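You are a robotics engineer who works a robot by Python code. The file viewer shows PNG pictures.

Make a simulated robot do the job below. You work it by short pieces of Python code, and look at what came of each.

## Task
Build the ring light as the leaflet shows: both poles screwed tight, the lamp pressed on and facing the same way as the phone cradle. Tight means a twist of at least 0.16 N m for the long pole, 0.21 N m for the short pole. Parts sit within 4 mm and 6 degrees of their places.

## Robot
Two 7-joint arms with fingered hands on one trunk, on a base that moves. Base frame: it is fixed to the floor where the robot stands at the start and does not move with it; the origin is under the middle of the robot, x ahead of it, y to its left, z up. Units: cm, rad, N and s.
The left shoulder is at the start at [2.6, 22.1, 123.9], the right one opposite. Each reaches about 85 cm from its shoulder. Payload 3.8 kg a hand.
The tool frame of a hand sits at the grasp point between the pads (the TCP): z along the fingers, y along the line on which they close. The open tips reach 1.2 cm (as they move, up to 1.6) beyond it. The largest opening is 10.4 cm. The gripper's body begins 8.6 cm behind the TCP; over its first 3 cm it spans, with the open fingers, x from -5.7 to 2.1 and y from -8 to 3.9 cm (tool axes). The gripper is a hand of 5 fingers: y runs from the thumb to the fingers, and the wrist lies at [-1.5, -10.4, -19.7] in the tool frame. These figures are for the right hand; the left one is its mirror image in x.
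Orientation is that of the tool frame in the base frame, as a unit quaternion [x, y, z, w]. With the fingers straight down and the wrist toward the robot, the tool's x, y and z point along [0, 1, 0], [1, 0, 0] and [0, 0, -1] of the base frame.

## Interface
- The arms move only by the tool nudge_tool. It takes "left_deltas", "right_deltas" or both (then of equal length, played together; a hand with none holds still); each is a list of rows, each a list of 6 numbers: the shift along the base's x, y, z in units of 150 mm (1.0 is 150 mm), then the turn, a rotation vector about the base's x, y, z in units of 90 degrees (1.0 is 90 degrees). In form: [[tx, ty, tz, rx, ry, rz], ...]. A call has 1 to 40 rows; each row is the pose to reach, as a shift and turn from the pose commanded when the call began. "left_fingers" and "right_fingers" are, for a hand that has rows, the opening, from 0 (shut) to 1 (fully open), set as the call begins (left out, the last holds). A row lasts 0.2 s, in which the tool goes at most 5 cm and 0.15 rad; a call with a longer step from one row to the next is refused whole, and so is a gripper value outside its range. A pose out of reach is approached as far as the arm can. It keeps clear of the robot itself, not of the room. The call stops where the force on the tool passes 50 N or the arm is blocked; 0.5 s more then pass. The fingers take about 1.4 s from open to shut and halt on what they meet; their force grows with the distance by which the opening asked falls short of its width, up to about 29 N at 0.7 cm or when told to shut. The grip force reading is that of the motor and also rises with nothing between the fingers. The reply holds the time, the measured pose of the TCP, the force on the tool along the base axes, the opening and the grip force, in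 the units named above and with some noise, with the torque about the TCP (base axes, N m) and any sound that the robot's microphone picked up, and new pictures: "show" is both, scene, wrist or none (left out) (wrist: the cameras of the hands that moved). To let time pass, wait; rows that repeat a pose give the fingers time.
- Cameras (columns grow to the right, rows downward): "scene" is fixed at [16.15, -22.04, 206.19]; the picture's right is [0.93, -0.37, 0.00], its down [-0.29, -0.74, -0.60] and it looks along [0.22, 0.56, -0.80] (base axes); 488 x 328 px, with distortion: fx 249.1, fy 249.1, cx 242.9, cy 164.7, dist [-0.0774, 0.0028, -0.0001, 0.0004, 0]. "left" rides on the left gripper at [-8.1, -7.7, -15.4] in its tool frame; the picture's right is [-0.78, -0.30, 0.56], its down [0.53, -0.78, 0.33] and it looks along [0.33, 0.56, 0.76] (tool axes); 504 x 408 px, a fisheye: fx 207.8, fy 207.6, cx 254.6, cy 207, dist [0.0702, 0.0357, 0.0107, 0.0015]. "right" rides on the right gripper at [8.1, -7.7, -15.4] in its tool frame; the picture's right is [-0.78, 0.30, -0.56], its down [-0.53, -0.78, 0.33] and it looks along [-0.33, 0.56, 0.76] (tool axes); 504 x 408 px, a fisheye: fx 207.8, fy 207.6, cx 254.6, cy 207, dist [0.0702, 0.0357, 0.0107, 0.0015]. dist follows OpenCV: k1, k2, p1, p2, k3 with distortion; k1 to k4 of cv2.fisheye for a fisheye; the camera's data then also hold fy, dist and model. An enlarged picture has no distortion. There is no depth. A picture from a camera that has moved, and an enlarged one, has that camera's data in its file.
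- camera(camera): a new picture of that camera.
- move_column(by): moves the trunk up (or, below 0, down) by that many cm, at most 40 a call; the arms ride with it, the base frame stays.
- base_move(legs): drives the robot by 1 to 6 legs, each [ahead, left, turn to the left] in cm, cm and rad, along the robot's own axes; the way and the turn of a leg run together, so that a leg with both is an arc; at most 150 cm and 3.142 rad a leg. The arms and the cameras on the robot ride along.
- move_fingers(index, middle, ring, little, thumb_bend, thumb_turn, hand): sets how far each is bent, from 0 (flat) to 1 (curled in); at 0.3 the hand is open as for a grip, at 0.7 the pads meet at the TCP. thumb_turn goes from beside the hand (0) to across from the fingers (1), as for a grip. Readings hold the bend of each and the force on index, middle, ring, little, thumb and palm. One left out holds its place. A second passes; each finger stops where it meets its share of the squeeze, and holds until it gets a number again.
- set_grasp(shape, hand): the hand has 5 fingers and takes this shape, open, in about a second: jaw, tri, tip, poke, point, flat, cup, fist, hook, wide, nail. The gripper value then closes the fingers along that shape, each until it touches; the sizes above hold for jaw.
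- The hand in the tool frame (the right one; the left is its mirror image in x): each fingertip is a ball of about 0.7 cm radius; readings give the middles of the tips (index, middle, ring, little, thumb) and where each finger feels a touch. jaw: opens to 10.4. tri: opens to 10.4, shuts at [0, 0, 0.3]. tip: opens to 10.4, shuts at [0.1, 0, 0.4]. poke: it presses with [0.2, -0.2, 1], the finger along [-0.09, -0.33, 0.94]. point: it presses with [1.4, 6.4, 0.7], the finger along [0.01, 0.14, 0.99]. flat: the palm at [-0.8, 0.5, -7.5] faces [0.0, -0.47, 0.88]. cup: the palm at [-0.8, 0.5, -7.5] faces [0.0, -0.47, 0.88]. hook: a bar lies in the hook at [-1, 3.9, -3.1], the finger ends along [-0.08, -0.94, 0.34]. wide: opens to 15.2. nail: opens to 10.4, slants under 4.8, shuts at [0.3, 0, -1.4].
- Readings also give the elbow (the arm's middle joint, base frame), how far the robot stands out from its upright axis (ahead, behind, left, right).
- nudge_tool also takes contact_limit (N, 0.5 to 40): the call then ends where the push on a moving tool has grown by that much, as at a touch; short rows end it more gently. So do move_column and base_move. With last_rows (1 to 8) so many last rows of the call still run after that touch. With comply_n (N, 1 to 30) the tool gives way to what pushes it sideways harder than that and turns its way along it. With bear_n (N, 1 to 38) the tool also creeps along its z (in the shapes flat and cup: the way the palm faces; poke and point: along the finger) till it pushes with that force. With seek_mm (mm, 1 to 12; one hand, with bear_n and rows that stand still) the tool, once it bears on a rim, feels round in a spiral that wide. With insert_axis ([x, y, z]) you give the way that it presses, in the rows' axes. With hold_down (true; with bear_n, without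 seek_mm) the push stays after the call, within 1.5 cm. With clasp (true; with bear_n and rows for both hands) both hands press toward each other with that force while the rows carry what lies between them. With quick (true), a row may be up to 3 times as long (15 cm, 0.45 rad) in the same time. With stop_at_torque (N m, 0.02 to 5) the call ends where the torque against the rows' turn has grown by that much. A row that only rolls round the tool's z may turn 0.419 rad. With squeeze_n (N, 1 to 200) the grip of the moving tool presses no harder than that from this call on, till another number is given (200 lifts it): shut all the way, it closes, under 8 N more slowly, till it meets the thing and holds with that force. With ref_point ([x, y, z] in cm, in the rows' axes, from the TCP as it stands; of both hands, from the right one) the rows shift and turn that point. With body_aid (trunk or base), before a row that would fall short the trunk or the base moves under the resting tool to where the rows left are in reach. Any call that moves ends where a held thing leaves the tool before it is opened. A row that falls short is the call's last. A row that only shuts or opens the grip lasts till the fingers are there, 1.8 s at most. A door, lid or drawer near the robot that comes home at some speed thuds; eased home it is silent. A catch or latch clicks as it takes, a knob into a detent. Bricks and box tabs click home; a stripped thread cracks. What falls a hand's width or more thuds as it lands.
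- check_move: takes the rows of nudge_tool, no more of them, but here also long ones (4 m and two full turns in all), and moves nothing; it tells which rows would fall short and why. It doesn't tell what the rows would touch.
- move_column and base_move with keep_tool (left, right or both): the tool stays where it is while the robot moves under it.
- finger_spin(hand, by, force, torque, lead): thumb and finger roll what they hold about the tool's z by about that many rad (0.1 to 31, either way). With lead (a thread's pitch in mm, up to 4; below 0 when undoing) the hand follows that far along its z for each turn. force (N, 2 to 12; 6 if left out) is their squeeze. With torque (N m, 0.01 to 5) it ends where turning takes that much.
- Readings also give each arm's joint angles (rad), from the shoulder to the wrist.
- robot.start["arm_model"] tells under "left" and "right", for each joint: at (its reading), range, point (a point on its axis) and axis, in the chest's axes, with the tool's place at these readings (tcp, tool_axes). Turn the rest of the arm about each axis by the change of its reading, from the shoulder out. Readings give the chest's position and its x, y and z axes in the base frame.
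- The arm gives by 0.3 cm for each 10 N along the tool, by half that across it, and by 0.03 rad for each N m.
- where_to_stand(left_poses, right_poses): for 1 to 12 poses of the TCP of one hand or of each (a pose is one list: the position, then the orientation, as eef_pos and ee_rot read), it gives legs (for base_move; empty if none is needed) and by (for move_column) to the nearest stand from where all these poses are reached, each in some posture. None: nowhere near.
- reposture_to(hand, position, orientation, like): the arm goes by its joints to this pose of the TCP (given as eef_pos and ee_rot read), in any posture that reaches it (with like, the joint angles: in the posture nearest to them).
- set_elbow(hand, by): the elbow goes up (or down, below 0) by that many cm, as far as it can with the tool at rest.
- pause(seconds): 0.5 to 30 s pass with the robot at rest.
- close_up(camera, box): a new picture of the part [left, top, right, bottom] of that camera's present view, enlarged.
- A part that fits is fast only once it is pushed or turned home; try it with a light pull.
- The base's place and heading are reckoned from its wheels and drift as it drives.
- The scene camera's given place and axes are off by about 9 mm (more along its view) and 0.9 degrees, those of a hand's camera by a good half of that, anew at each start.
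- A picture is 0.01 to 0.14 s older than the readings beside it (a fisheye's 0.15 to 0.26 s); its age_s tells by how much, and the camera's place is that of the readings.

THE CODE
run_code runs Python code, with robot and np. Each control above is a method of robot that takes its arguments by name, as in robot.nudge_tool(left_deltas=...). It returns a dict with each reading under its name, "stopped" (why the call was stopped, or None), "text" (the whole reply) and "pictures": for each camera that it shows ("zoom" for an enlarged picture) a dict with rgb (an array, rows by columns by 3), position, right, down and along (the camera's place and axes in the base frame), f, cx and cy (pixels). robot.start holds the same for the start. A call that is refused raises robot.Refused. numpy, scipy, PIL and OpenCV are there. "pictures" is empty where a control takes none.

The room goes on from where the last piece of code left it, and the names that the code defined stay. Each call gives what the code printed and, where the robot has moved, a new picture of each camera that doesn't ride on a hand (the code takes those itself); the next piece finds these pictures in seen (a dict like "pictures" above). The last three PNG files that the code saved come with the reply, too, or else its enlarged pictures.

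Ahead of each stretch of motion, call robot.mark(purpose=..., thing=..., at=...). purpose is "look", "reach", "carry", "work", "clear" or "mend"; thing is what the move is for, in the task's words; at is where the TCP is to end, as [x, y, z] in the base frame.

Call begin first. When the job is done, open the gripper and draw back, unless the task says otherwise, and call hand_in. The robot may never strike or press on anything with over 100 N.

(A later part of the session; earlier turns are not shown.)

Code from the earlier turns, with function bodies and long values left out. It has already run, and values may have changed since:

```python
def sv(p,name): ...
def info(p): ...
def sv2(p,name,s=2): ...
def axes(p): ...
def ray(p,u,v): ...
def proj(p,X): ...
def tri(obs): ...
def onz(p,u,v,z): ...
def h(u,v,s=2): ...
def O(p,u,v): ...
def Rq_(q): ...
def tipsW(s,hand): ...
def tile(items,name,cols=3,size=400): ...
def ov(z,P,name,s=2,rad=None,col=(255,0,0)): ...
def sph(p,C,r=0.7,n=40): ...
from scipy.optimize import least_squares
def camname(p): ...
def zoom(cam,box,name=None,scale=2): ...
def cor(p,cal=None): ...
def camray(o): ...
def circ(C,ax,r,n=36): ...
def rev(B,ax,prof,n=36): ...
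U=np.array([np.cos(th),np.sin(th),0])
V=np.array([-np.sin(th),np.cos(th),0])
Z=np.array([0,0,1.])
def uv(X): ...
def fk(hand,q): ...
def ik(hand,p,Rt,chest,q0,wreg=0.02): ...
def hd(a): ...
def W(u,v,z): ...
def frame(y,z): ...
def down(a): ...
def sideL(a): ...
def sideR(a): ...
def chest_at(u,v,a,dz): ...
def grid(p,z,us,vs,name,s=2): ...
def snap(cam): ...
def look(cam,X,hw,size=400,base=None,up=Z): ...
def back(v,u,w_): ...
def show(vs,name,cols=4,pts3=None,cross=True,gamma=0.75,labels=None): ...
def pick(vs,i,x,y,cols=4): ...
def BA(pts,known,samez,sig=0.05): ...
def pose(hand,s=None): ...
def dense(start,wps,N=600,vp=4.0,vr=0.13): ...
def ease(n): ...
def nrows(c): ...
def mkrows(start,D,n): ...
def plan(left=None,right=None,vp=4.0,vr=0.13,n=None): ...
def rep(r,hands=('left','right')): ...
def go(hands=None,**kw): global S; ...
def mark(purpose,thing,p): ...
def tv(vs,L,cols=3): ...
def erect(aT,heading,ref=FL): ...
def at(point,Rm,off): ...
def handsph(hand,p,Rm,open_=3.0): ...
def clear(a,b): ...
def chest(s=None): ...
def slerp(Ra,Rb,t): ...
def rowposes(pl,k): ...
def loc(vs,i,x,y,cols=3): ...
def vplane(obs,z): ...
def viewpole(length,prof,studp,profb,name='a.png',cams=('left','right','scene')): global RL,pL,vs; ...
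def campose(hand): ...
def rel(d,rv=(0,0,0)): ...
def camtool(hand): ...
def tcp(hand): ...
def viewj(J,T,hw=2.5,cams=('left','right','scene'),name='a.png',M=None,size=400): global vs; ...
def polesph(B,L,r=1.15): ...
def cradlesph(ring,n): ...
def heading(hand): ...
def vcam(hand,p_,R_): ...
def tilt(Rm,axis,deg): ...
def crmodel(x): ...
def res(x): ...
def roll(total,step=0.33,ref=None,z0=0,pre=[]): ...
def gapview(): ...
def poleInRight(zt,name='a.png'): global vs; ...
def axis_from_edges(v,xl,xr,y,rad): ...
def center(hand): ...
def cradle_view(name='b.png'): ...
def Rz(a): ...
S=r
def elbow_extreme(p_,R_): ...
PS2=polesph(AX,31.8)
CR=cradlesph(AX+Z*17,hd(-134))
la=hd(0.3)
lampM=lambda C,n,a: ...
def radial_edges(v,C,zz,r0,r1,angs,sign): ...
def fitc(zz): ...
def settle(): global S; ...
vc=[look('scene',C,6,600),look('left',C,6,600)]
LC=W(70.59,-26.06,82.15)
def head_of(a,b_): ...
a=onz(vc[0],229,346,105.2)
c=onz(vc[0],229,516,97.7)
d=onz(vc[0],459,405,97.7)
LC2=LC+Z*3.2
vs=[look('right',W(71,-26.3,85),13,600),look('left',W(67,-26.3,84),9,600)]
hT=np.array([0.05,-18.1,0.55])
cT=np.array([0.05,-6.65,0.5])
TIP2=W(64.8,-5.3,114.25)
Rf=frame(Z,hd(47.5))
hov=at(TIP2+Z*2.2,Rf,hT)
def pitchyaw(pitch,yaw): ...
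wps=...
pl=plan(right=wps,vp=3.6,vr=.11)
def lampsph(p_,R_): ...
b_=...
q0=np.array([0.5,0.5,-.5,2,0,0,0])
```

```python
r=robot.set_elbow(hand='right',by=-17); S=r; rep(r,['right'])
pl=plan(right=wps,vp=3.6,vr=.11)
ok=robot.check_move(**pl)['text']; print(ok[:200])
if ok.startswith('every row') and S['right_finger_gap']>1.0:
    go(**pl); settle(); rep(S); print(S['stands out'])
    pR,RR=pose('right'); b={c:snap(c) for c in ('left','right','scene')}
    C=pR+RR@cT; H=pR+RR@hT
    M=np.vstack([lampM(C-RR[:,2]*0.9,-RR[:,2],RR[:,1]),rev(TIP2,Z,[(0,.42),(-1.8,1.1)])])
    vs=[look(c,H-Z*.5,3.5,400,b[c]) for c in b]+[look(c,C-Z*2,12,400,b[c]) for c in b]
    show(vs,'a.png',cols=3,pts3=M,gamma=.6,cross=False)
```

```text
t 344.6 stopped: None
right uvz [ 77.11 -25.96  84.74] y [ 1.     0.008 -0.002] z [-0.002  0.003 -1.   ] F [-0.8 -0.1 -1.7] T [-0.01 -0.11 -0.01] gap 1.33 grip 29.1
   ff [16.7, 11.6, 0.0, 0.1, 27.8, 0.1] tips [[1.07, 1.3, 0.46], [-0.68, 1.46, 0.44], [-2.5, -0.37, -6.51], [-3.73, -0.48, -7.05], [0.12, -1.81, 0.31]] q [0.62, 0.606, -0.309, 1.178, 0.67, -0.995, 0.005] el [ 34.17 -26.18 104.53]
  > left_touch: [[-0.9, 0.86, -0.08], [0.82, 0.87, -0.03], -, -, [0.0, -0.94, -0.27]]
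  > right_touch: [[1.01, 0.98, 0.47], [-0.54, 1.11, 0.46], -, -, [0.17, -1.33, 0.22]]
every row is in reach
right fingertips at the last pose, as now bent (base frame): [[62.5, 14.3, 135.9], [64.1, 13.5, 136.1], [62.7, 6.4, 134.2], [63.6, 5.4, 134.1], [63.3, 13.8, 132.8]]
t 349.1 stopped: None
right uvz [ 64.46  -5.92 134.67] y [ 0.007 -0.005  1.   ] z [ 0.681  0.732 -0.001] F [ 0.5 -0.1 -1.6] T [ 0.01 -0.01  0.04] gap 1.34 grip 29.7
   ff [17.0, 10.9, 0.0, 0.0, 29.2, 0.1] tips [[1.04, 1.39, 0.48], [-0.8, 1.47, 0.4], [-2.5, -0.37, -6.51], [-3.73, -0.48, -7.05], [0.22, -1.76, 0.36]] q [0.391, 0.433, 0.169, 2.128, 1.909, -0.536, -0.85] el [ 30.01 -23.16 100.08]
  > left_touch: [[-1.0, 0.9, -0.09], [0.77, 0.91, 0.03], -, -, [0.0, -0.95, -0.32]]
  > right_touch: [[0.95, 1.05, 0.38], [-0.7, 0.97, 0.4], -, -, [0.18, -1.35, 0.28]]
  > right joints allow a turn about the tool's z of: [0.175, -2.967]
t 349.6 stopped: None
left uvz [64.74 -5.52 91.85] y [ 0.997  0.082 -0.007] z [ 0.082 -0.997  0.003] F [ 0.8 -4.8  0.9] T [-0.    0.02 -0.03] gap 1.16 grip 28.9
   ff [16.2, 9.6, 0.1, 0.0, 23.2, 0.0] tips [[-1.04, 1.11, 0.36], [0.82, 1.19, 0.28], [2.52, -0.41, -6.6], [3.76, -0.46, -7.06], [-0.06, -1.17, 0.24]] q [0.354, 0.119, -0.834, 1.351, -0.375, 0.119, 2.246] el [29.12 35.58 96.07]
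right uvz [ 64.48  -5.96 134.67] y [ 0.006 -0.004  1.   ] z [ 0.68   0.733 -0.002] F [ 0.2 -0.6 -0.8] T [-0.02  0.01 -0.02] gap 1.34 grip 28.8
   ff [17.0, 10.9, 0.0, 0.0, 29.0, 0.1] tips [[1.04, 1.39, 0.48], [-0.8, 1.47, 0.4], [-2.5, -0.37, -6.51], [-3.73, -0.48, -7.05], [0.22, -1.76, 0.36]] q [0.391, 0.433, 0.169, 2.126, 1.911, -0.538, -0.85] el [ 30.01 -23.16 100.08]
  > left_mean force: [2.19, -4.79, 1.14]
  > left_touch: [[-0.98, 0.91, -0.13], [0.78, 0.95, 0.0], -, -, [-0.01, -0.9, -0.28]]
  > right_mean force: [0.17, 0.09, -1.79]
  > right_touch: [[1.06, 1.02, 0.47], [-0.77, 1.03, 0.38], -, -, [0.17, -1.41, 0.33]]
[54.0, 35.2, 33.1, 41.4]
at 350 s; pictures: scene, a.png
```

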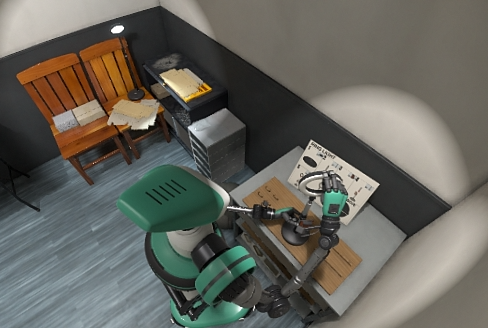

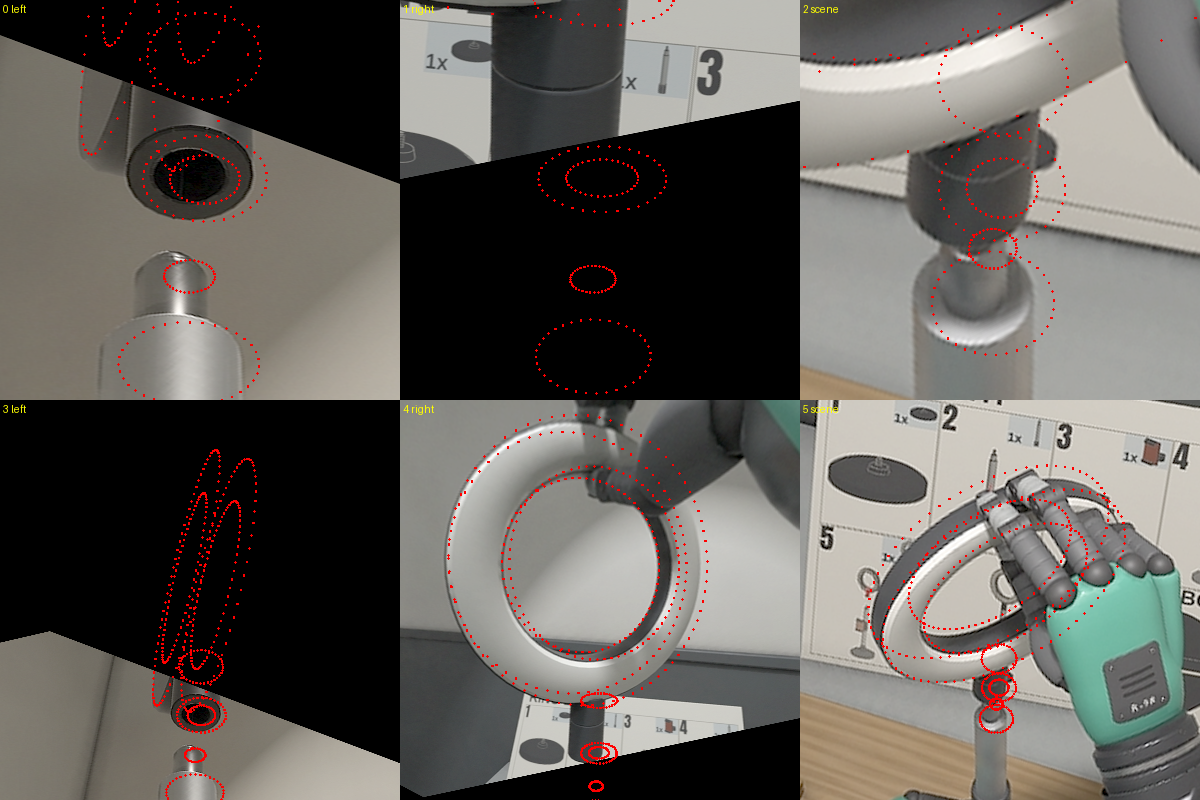

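```python
mark('clear','long pole',pose('left')[0])
go(left_deltas=[[0]*6],left_fingers=0.32); settle(); rep(S)
def viewsock(name='a.png',hw=2.6,dz=1.0):
    global vs
    pR,RR=pose('right'); H=TIP2+Z*dz
    vs=[look(c,H,hw,520) for c in ('left','scene')]; show(vs,name,cols=2,gamma=.5)
    for v in vs: print(uv(v['right']),np.degrees(np.arcsin(-v['along'][2])).round(1),np.linalg.norm(v['position']-H).round(1))
viewsock()
```

```text
t 351.6 stopped: None
left uvz [64.81 -5.38 91.89] y [ 0.997  0.082 -0.007] z [ 0.082 -0.997 -0.003] F [ 0.2 -0.3 -0.3] T [-0.03 -0.    0.02] gap 3.28 grip 0.1
   ff [0.0, 0.0, 0.1, 0.0, 0.1, 0.0] tips [[-0.89, 2.33, 0.37], [0.88, 2.22, 0.33], [2.47, -0.58, -5.84], [3.56, -0.76, -6.24], [-0.01, -2.47, 0.28]] q [0.351, 0.117, -0.831, 1.353, -0.375, 0.119, 2.241] el [28.69 35.24 96.42]
  > left_mean force: [0.88, -1.25, 0.08]
  > right_mean force: [-0.13, 0.01, -1.24]
  > right_touch: [[1.06, 1.02, 0.37], [-0.67, 0.99, 0.47], -, -, [0.2, -1.39, 0.31]]
  > left joints allow a turn about the tool's z of: [1.047, -1.047]
t 352.1 stopped: None
left uvz [64.82 -5.4  91.9 ] y [ 0.997  0.082 -0.007] z [ 0.082 -0.997 -0.003] F [ 0.3  0.  -0.3] T [-0.02 -0.02 -0.02] gap 3.28 grip 0.0
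   ff [0.0, 0.0, 0.0, 0.0, 0.1, 0.1] tips [[-0.89, 2.33, 0.37], [0.88, 2.22, 0.33], [2.52, -0.68, -5.54], [3.7, -0.89, -6.28], [-0.01, -2.47, 0.28]] q [0.351, 0.117, -0.831, 1.353, -0.375, 0.119, 2.241] el [28.69 35.24 96.42]
right uvz [ 64.49  -5.82 134.6 ] y [ 0.008 -0.003  1.   ] z [ 0.679  0.734 -0.003] F [ 0.2  1.2 -1.6] T [ 0.01 -0.01  0.  ] gap 1.34 grip 28.2
   ff [17.0, 10.9, 0.1, 0.0, 29.1, 0.1] tips [[1.04, 1.39, 0.48], [-0.8, 1.47, 0.4], [-2.5, -0.37, -6.51], [-3.73, -0.48, -7.05], [0.22, -1.76, 0.36]] q [0.391, 0.433, 0.169, 2.126, 1.911, -0.538, -0.85] el [ 30.01 -23.16 100.08]
  > left_mean force: [-0.3, -0.15, 0.07]
  > right_mean force: [-0.22, 0.02, -1.04]
  > right_touch: [[0.99, 1.04, 0.38], [-0.63, 0.96, 0.38], -, -, [0.15, -1.37, 0.31]]
[-0.85 -0.52  0.  ] -41.2 23.4
[ 0.34 -0.94  0.  ] 56.9 107.6
at 352 s; pictures: scene, a.png
```

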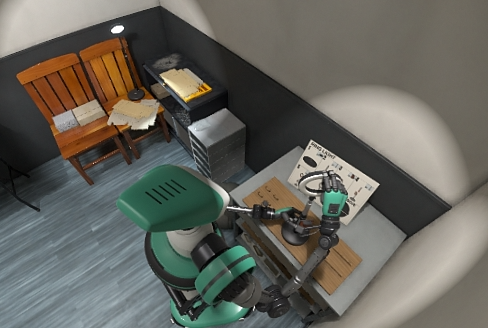

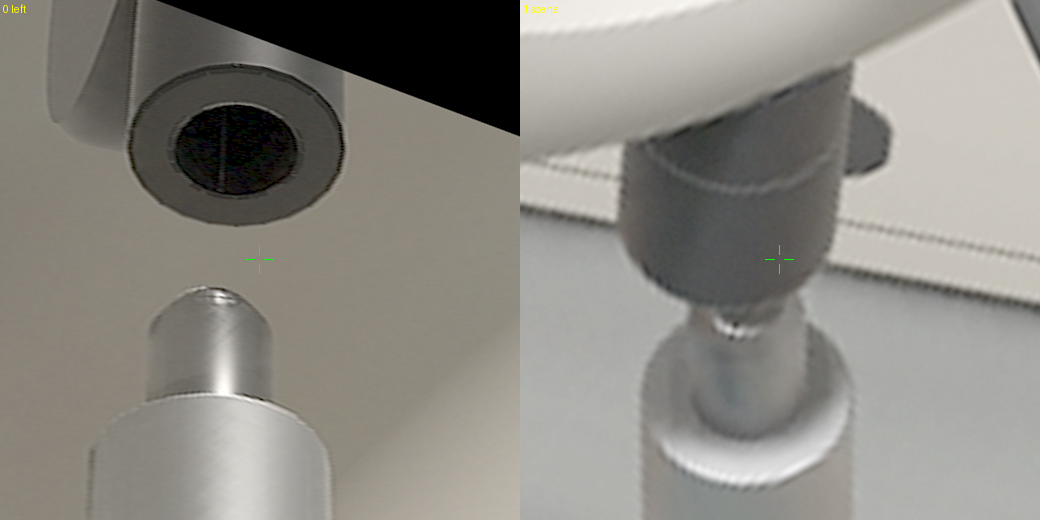

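```python
pR,RR=pose('right'); C=pR+RR@cT
vr_=look('right',C,10.5,800); vs_=look('scene',C,10.5,800)
show([vr_,vs_],'a.png',cols=2,gamma=.7,cross=False)
Hs,e=vplane([loc(vs,0,237,147,2),loc(vs,1,727,215,2)],116.4); Sp,e=vplane([loc(vs,0,210,340,2),loc(vs,1,747,370,2)],113.4); print(uv(Hs),uv(Sp))
print(uv(tv(vs,[(0,237,147),(1,727,218)],2)[0]))
```

```text
[ 64.74  -4.77 116.4 ] [ 65.08  -4.85 113.4 ]
[ 64.61  -4.74 116.15]
at 352 s; pictures: a.png
```

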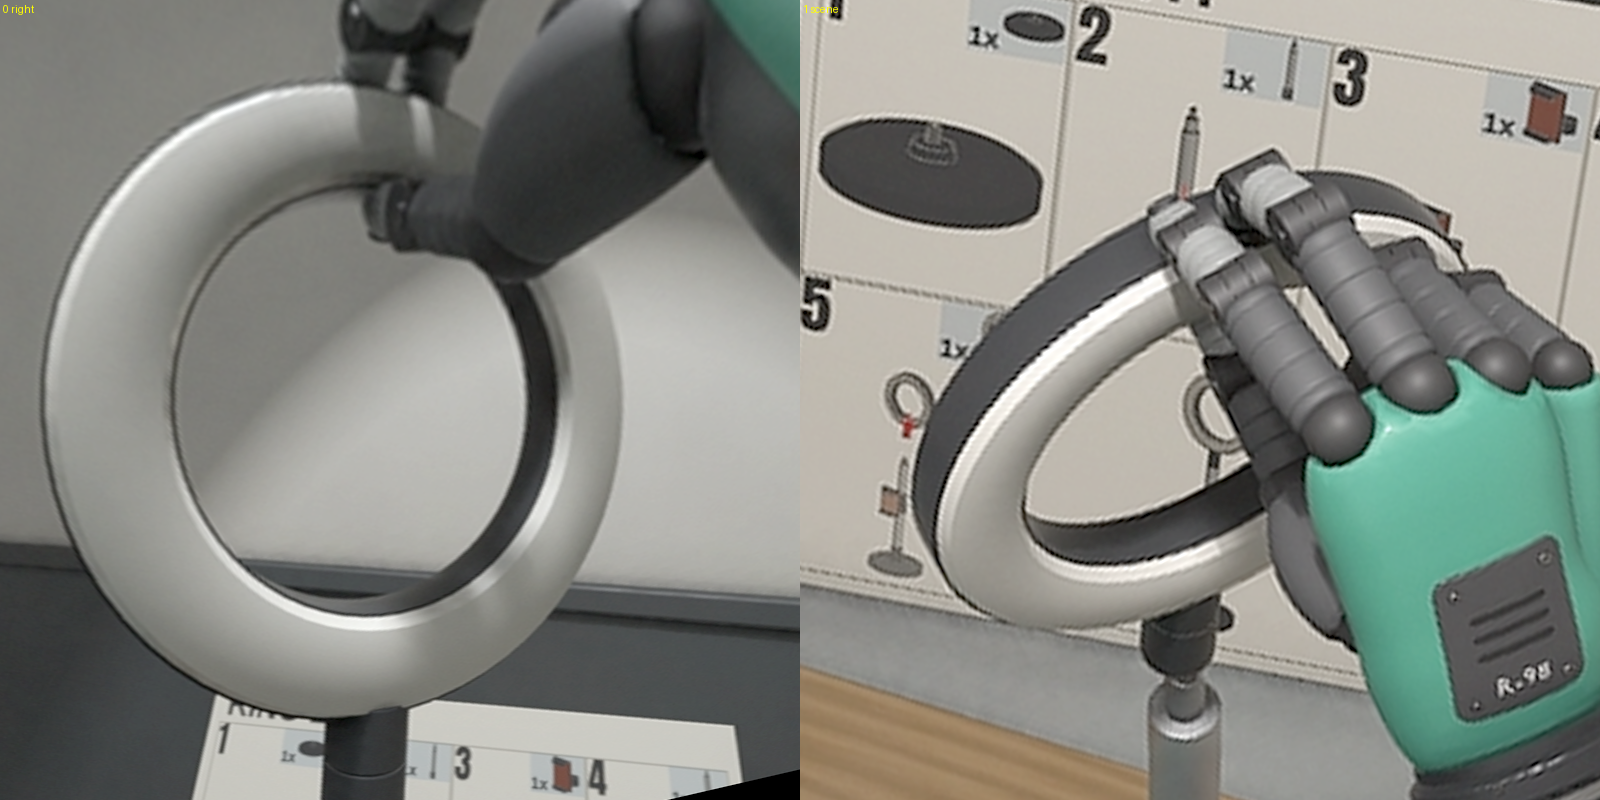

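```python
def fitring(sets,C0,n0,free=('scene',)):
    def unpack(x):
        n=n0+x[3]*np.cross(Z,n0)+x[4]*Z; return x[:3],n/np.linalg.norm(n)
    def res(x):
        C,n=unpack(x); out=[]
        for v,rad,zz,L in sets:
            q=proj(v,circ(C+n*zz,n,rad,720))+(x[5:7] if v['cam'] in free else 0)
            for p in L:
                d=q-np.array(p); k=np.argmin((d**2).sum(1)); t=q[(k+1)%720]-q[k-1]; t/=np.linalg.norm(t); out.append(d[k,0]*t[1]-d[k,1]*t[0])
        return np.r_[np.array(out)/2,x[5:7]/12]
    s=least_squares(res,np.r_[C0,0,0,0,0],diff_step=None,x_scale=[1,1,1,.05,.05,30,30],loss='soft_l1'); C,n=unpack(s.x)
    return C,n,s
sh=lambda L:[(a-800,b) for a,b in L]
sets=[(vr_,8,.65,[(42,400),(62,275),(110,180),(180,110),(65,560),(330,717),(480,682)]),
(vr_,5.37,.65,[(557,400),(540,490),(490,570),(430,607),(360,618),(545,320),(173,400),(188,310),(240,225),(190,490),(240,570)]),
(vr_,5.37,-1.0,[(526,400),(510,480),(465,555),(400,595),(512,310)]),
(vs_,8,.65,sh([(937,520),(950,460),(1000,385),(1060,330),(1120,287),(1165,262),(1370,211),(1420,219),(1455,245)])),
(vs_,8,-1.0,sh([(914,490),(930,420),(980,345),(1050,280),(1130,220),(1330,170),(1390,180)])),
(vs_,5.37,.65,sh([(1030,530),(1060,557),(1110,567),(1170,555),(1230,527)]))]
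for ss in (sets,sets[:3],sets[3:]):
    Cf,nf,s_=fitring(ss,C,-RR[:,2]); print(uv(Cf),'facing',np.degrees(np.arctan2(nf@V,nf@U)).round(1),'elev',np.degrees(np.arcsin(nf[2])).round(1),s_.x[5:].round(1),round(s_.cost,1))
Cf,nf,s_=fitring(sets,C,-RR[:,2])
# socket axis seen in the right camera
print(uv(vplane([(vr_,366,790),loc(vs,0,237,147,2)],117)[0]),uv(vplane([(vr_,366,790),(vs_,378-s_.x[5],650-s_.x[6])],117)[0]))
show([vr_,vs_],'a.png',cols=2,gamma=.7,cross=False,pts3=np.vstack([rev(Cf,nf,[(.65,8),(.65,5.37),(-1,8),(-1,5.37)],90),rev(Cf,Z,[(-11.45,1.1),(-9.3,1.1)])]))
```

```text
[ 64.39  -5.1  127.91] facing -132.8 elev -1.9 [15.7  4. ] 53.0
[ 64.38  -5.1  127.9 ] facing -133.1 elev -2.4 [0. 0.] 29.1
[ 65.16  -5.24 126.83] facing -132.4 elev -1.1 [-0.7 -0.2] 19.6
[ 64.59  -4.53 117.  ] [ 76.25   0.14 117.  ]
at 352 s; pictures: a.png
```

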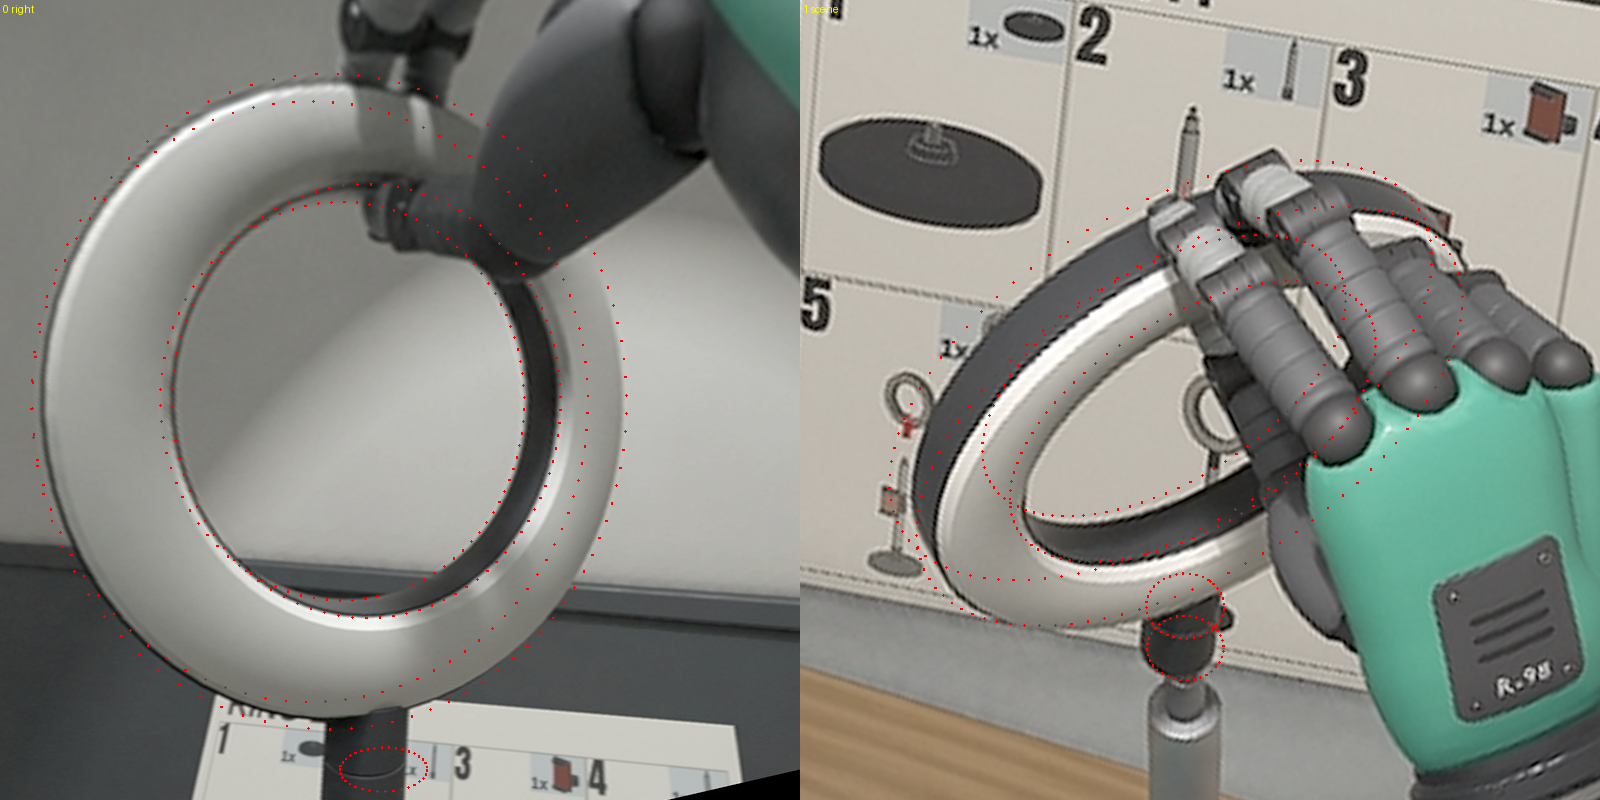

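```python
up=Z+W(.005,-.05,0); up/=np.linalg.norm(up); rv=np.cross(up,Z)
mark('carry','lamp',pose('right')[0]+W(.3,.8,-3.8))
go(right_deltas=[rel(W(.35,-.09,-1.45)*f,rv*min(1,f*1.2)) for f in ease(5)[0]],ref_point=W(.16,1.0,-18.35).tolist()); settle()
viewsock(dz=0.3,hw=2.2)
```

```text
t 353.6 stopped: None
right uvz [ 64.66  -4.98 133.3 ] y [-0.008  0.049  0.999] z [ 0.677  0.735 -0.03 ] F [ 0.1 -0.4 -0.8] T [ 0.    0.   -0.01] gap 1.31 grip 29.0
   ff [12.9, 12.6, 0.0, 0.0, 28.2, 0.0] tips [[1.04, 1.39, 0.48], [-0.7, 1.61, 0.36], [-2.5, -0.37, -6.51], [-3.73, -0.48, -7.05], [-0.22, -1.74, 0.13]] q [0.387, 0.417, 0.161, 2.112, 1.918, -0.586, -0.913] el [ 29.45 -22.4   99.72]
  > right_touch: [[1.0, 1.01, 0.45], [-0.76, 1.31, 0.42], -, -, [-0.04, -1.32, 0.2]]
  > right joints allow a turn about the tool's z of: [0.175, -2.967]
[-0.85 -0.52  0.  ] -39.9 22.9
[ 0.34 -0.94  0.  ] 57.1 108.2
at 354 s; pictures: scene, a.png
```

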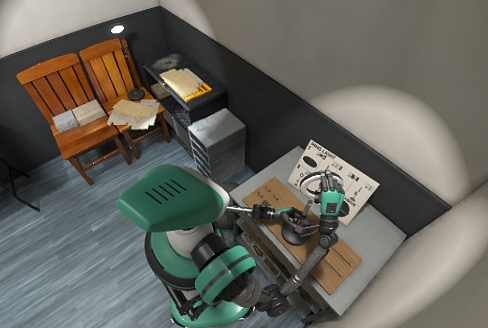

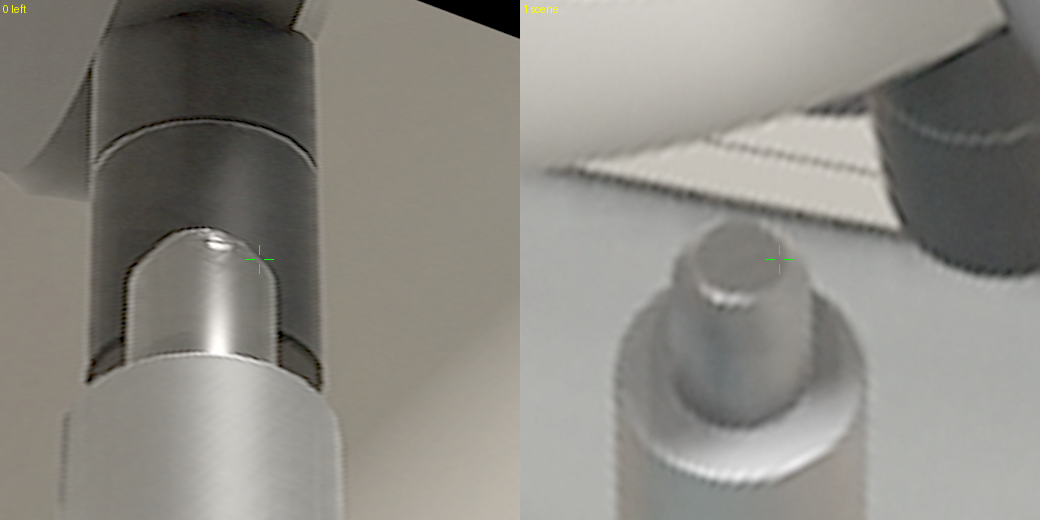

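```python
pR,RR=pose('right'); C=pR+RR@cT
va=look('right',C-Z*2,12,500)
S=robot.pause(seconds=1.0); rep(S,['right'])
vr_=look('right',C,10.5,800); vs_=look('scene',C,10.5,800)
vb_=look('right',C-Z*2,12,500)
show([va,vb_],'b.png',cols=2,gamma=.7)
show([vr_,vs_],'a.png',cols=2,gamma=.7,cross=False)
vs=[look(c,TIP2+W(1,-1,0.5),3.5,520) for c in ('left','scene')]; show(vs,'c.png',cols=2,gamma=.5)
```

```text
t 355.2 stopped: None
right uvz [ 64.79  -4.89 133.19] y [-0.008  0.049  0.999] z [ 0.675  0.737 -0.03 ] F [-0.1 -0.1 -1.1] T [ 0.02 -0.02  0.02] gap 1.42 grip 29.1
   ff [16.3, 14.4, 0.0, 0.0, 30.0, 0.1] tips [[0.61, 1.36, 0.38], [-0.7, 1.49, 0.39], [-2.5, -0.37, -6.51], [-3.73, -0.48, -7.05], [-0.17, -1.68, 0.31]] q [0.386, 0.415, 0.159, 2.114, 1.918, -0.586, -0.915] el [ 30.   -22.66  99.79]
  > left_mean force: [-0.18, 0.05, -0.28]
  > right_mean force: [-0.03, -0.03, -1.3]
  > right_touch: [[0.52, 1.13, 0.46], [-0.61, 1.1, 0.4], -, -, [-0.13, -1.24, 0.24]]
at 355 s; pictures: scene, b.png, a.png, c.png
```

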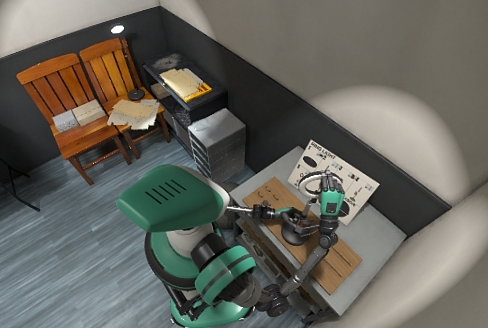

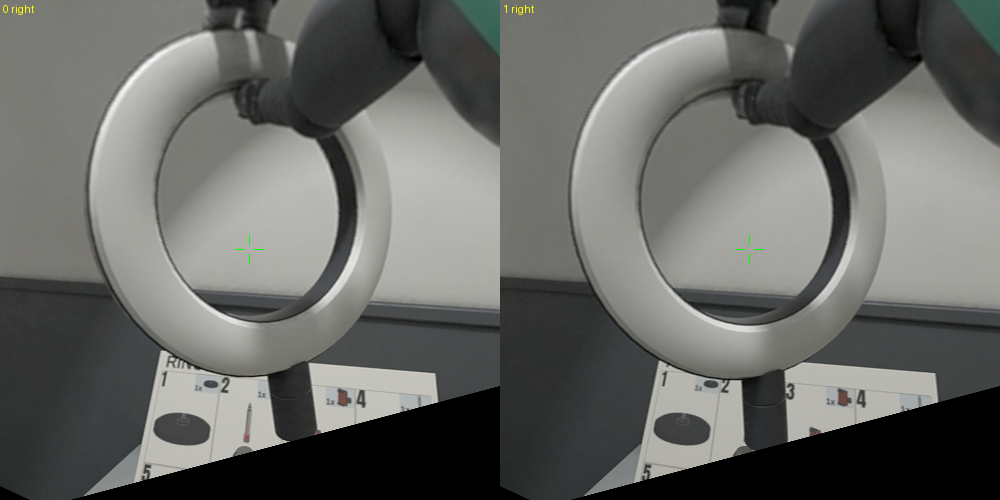

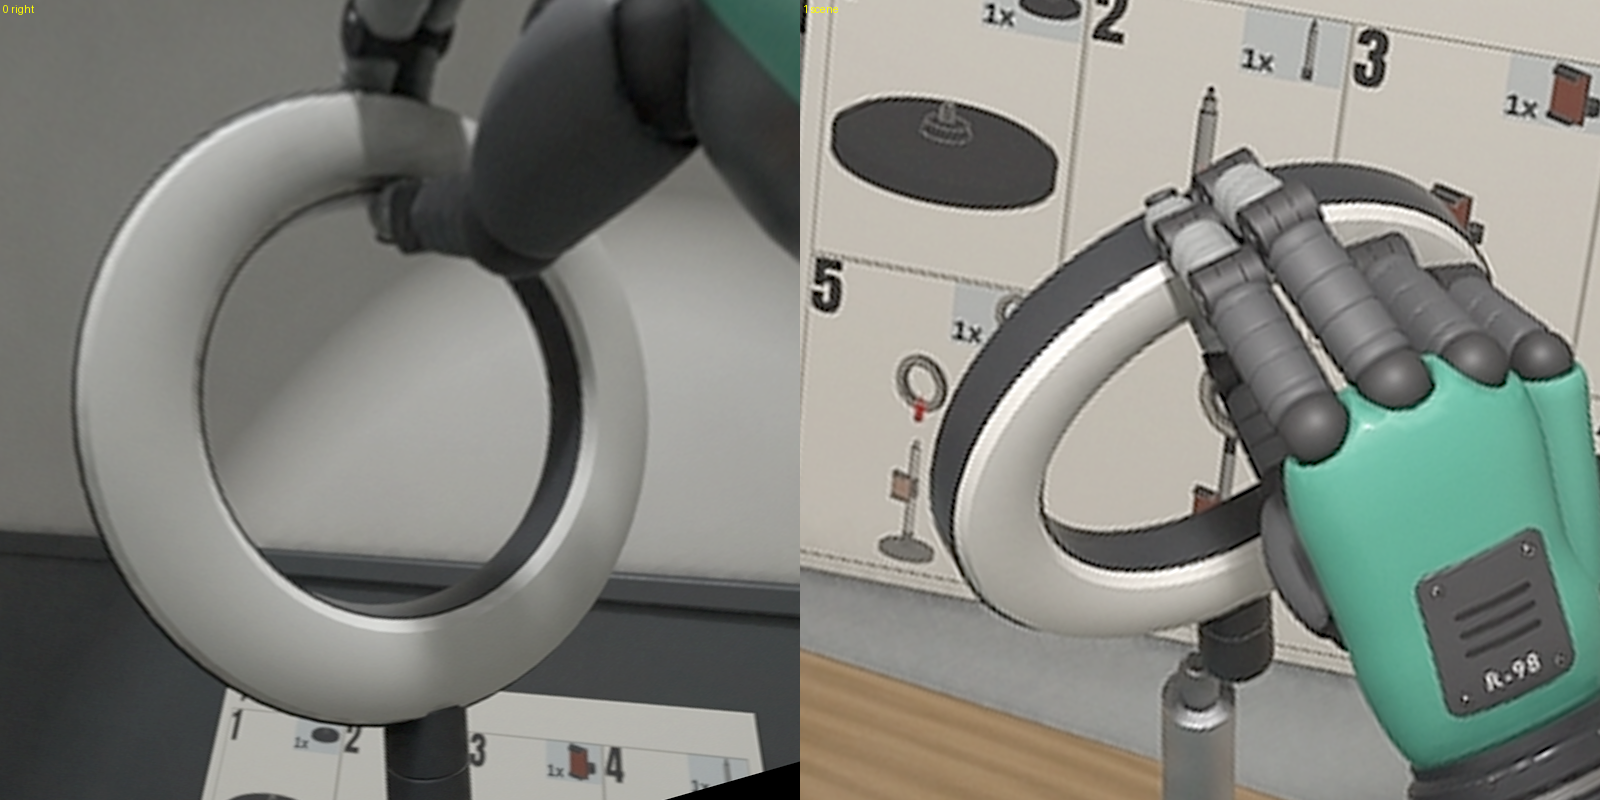

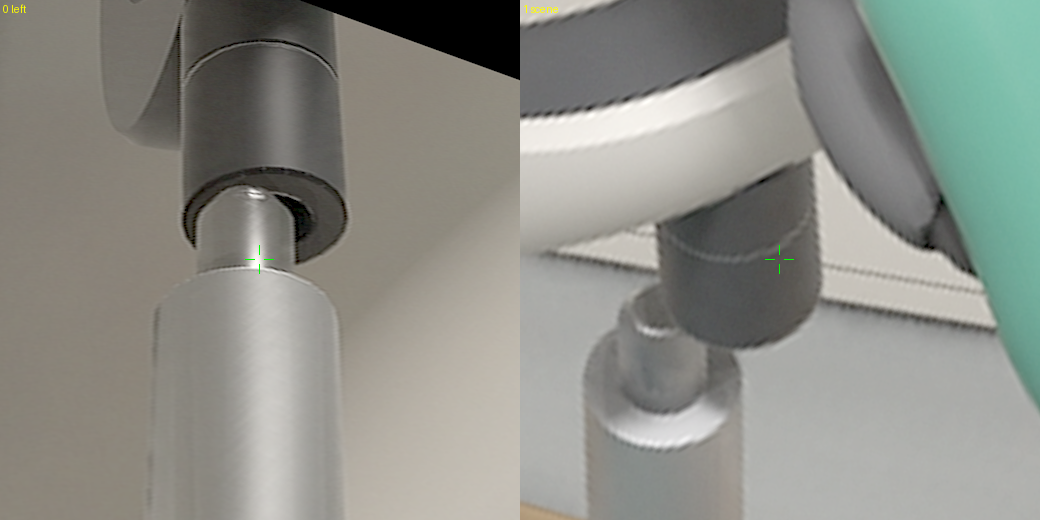

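```python
go(right_deltas=[[0]*6]*3,squeeze_n=16,right_fingers=0.0)
settle(); v1=[look(c,TIP2+W(.5,-.2,0.5),3,400) for c in ('left','scene')]
S=robot.pause(seconds=1.0); rep(S,['right'])
vs=[look(c,TIP2+W(.5,-.2,0.5),3,400) for c in ('left','scene')]; show(v1+vs,'c.png',cols=2,gamma=.5)
```

```text
t 356.3 stopped: None
right uvz [ 64.79  -4.89 133.19] y [-0.007  0.051  0.999] z [ 0.677  0.735 -0.033] F [-0.1 -0.3 -0.7] T [-0.01  0.01 -0.05] gap 1.55 grip 16.4
   ff [9.5, 6.1, 0.0, 0.1, 17.8, 0.1] tips [[0.85, 1.55, 0.41], [-0.91, 1.52, 0.37], [-2.5, -0.37, -6.51], [-3.73, -0.48, -7.05], [0.08, -1.82, 0.21]] q [0.386, 0.415, 0.159, 2.114, 1.918, -0.586, -0.915] el [ 30.   -22.66  99.79]
  > left_mean force: [-0.1, 0.01, 0.01]
  > right_mean force: [-0.17, -0.27, -1.24]
  > right_touch: [[0.8, 1.15, 0.36], [-0.69, 0.96, 0.43], -, -, [0.14, -1.29, 0.35]]
  > right joints allow a turn about the tool's z of: [0.175, -2.967]
t 357.8 stopped: None
right uvz [ 64.79  -4.89 133.19] y [-0.007  0.048  0.999] z [ 0.676  0.736 -0.031] F [-0.1  0.3 -0.5] T [ 0.   -0.02 -0.01] gap 1.52 grip 16.3
   ff [8.5, 5.7, 0.0, 0.0, 16.1, 0.0] tips [[0.86, 1.4, 0.31], [-0.91, 1.52, 0.37], [-2.5, -0.37, -6.51], [-3.73, -0.48, -7.05], [-0.02, -1.85, 0.23]] q [0.386, 0.415, 0.159, 2.114, 1.918, -0.586, -0.915] el [ 30.   -22.66  99.79]
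  > left_mean force: [0.07, 0.09, -0.22]
  > right_mean force: [0.18, 0.0, -1.18]
  > right_touch: [[0.84, 0.98, 0.48], [-0.69, 1.05, 0.44], -, -, [-0.01, -1.33, 0.36]]
at 358 s; pictures: scene, c.png
```

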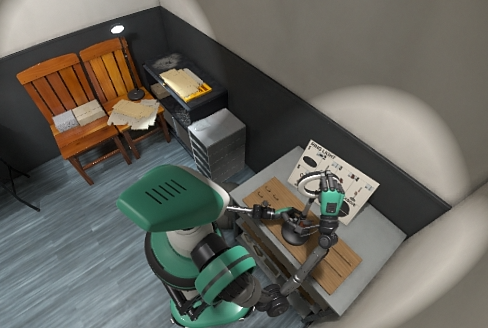

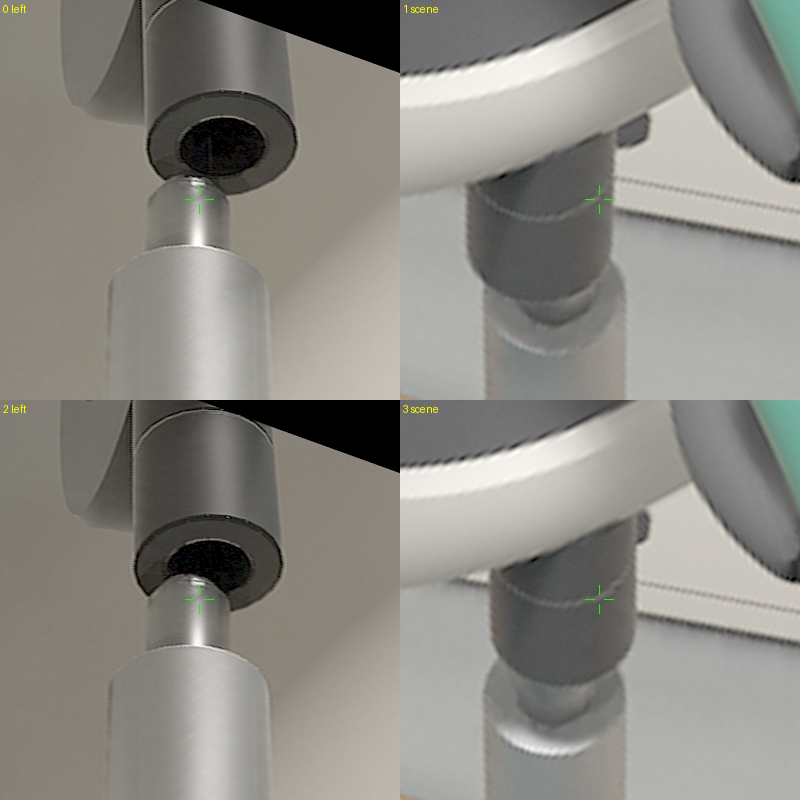

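```python
seq=[]
for i in range(3):
    S=robot.pause(seconds=0.5); print(S['right_fingertips'][0],S['right_fingertips'][1],S['right_fingertips'][4],S['right_grip_force'])
    seq.append([look(c,TIP2+W(.5,-.2,0.5),3,400) for c in ('left','scene')])
vs=[s[0] for s in seq]+[s[1] for s in seq]; show(vs,'c.png',cols=3,gamma=.5)
```

```text
[0.86, 1.4, 0.31] [-0.91, 1.52, 0.37] [-0.02, -1.85, 0.23] 15.3
[0.86, 1.4, 0.31] [-0.91, 1.52, 0.37] [-0.02, -1.85, 0.23] 16.5
[0.86, 1.4, 0.31] [-0.91, 1.52, 0.37] [-0.02, -1.85, 0.23] 15.7
at 359 s; pictures: scene, c.png
```

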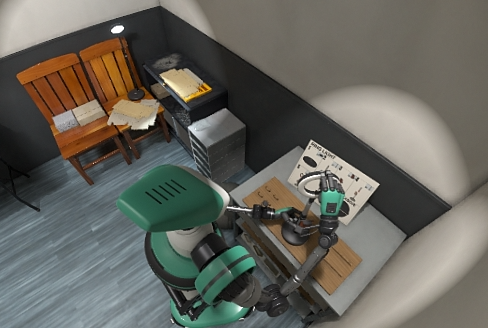

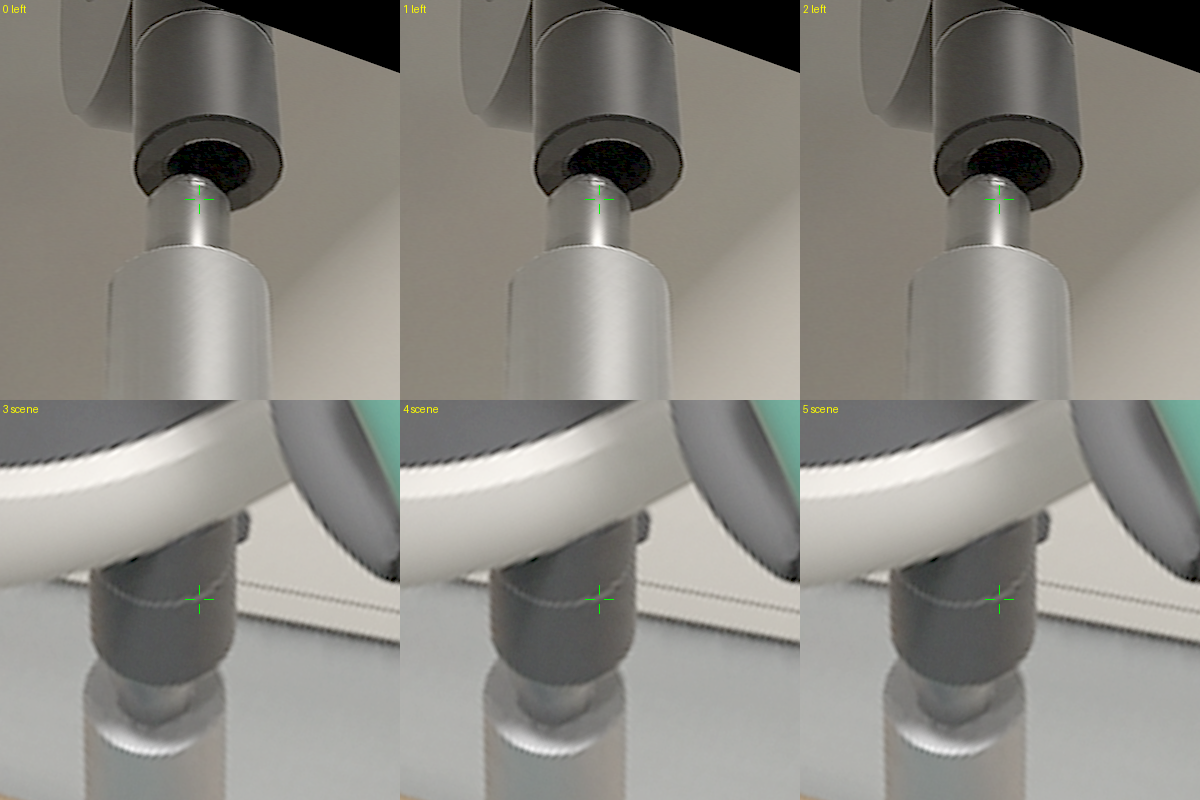

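```python
rv=W(.22,-.23,0)/18.2
go(right_deltas=[rel(W(0,0,-.4)*f,rv*f) for f in ease(5)[0]]); settle()
vs=[look(c,TIP2+W(.3,.4,0.2),2.2,520) for c in ('left','scene')]; show(vs,'c.png',cols=2,gamma=.5)
```

```text
t 360.5 stopped: None
right uvz [ 64.79  -4.97 132.74] y [-0.016  0.035  0.999] z [ 0.681  0.732 -0.015] F [-0.1 -0.3 -1.3] T [ 0.01 -0.    0.02] gap 1.56 grip 15.8
   ff [9.1, 4.9, 0.1, 0.1, 16.3, 0.1] tips [[0.86, 1.4, 0.31], [-0.84, 1.55, 0.39], [-2.5, -0.37, -6.51], [-3.73, -0.48, -7.05], [-0.02, -1.85, 0.23]] q [0.37, 0.386, 0.166, 2.112, 1.927, -0.59, -0.953] el [ 29.48 -21.49  99.12]
  > right_touch: [[0.84, 1.08, 0.4], [-0.8, 1.09, 0.42], -, -, [0.04, -1.33, 0.25]]
  > right joints allow a turn about the tool's z of: [0.175, -2.967]
at 361 s; pictures: scene, c.png
```

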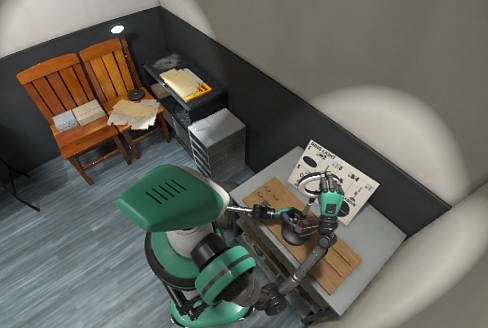

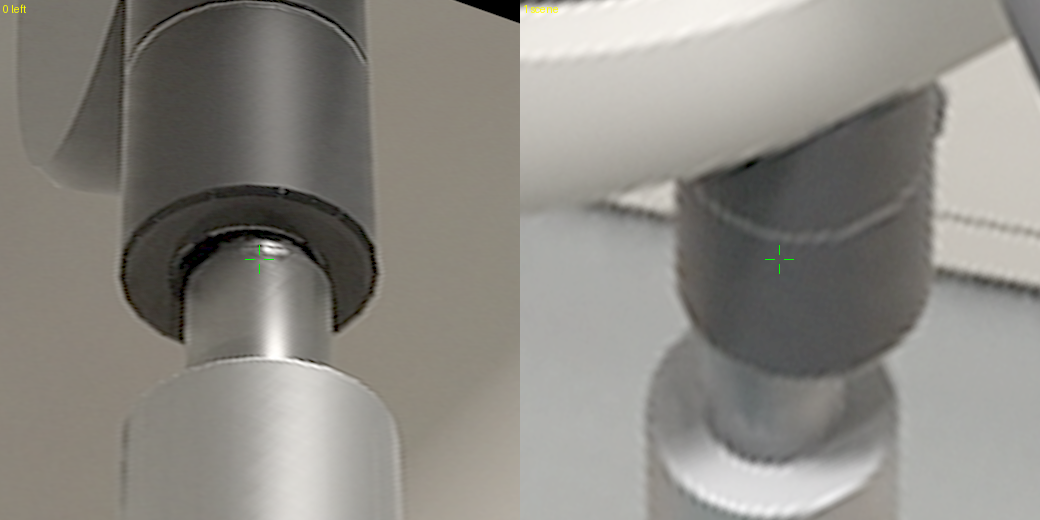

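```python
d=W(-.22,.21,0); z0=pose('right')[0][2]
rows=[rel(d*.5),rel(d),rel(d-Z*.1)]+[rel(d-Z*z) for z in np.arange(.25,2.1,.15)]
go(right_deltas=rows,contact_limit=3); settle(); rep(S,['right']); print('dz',pose('right')[0][2]-z0)
vs=[look(c,TIP2+W(.3,.4,-0.3),2.2,520) for c in ('left','scene')]; show(vs,'c.png',cols=2,gamma=.5)
```

```text
t 364.6 stopped: None
right uvz [ 64.48  -4.81 130.79] y [-0.018  0.037  0.999] z [ 0.681  0.732 -0.014] F [ 0.3 -0.7  1. ] T [ 0.05 -0.03  0.01] gap 1.56 grip 16.4
   ff [9.6, 6.2, 0.0, 0.1, 15.6, 0.0] tips [[0.86, 1.4, 0.31], [-0.84, 1.55, 0.39], [-2.5, -0.37, -6.51], [-3.73, -0.48, -7.05], [-0.02, -1.85, 0.23]] q [0.321, 0.333, 0.183, 2.117, 1.951, -0.628, -1.025] el [ 28.43 -20.25  98.32]
  > right_touch: [[0.82, 1.09, 0.44], [-0.79, 0.92, 0.35], -, -, [-0.01, -1.28, 0.22]]
  > right joints allow a turn about the tool's z of: [0.349, -2.967]
  > heard: snap
t 365.1 stopped: None
right uvz [ 64.47  -4.79 130.76] y [-0.018  0.033  0.999] z [ 0.682  0.731 -0.012] F [ 0.5 -0.4  2.1] T [ 0.08 -0.01  0.01] gap 1.56 grip 15.9
   ff [9.8, 6.4, 0.0, 0.1, 15.6, 0.0] tips [[0.9, 1.48, 0.39], [-0.84, 1.55, 0.39], [-2.5, -0.37, -6.51], [-3.73, -0.48, -7.05], [-0.02, -1.85, 0.23]] q [0.319, 0.333, 0.183, 2.117, 1.951, -0.628, -1.026] el [ 28.43 -20.25  98.32]
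  > left_mean force: [-0.3, -0.15, 0.25]
  > right_mean force: [-0.25, -0.58, 1.47]
  > right_touch: [[0.74, 0.96, 0.48], [-0.81, 1.06, 0.3], -, -, [0.09, -1.32, 0.28]]
dz -2.0200000000000102
at 365 s; pictures: scene, c.png
```

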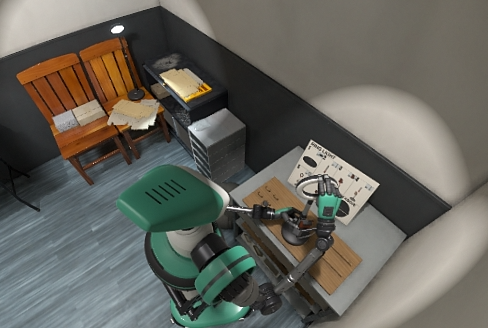

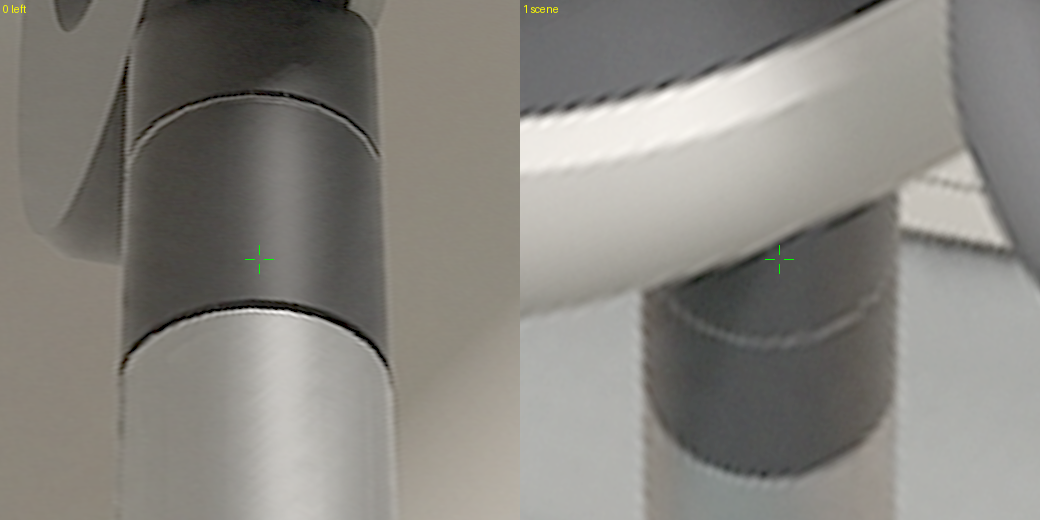

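```python
C=W(65.0,-4.9,123.9)
vr_=look('right',C,10.5,800); vs_=look('scene',C,10.5,800); show([vr_,vs_],'a.png',cols=2,gamma=.7,cross=False)
Cc=W(65,-4.9,101.5)+hd(-133)*3
vc=[look('scene',Cc,6,600),look('left',Cc,6,600)]; show(vc,'b.png',gamma=.6,cross=False)
```

```text
at 365 s; pictures: a.png, b.png
```

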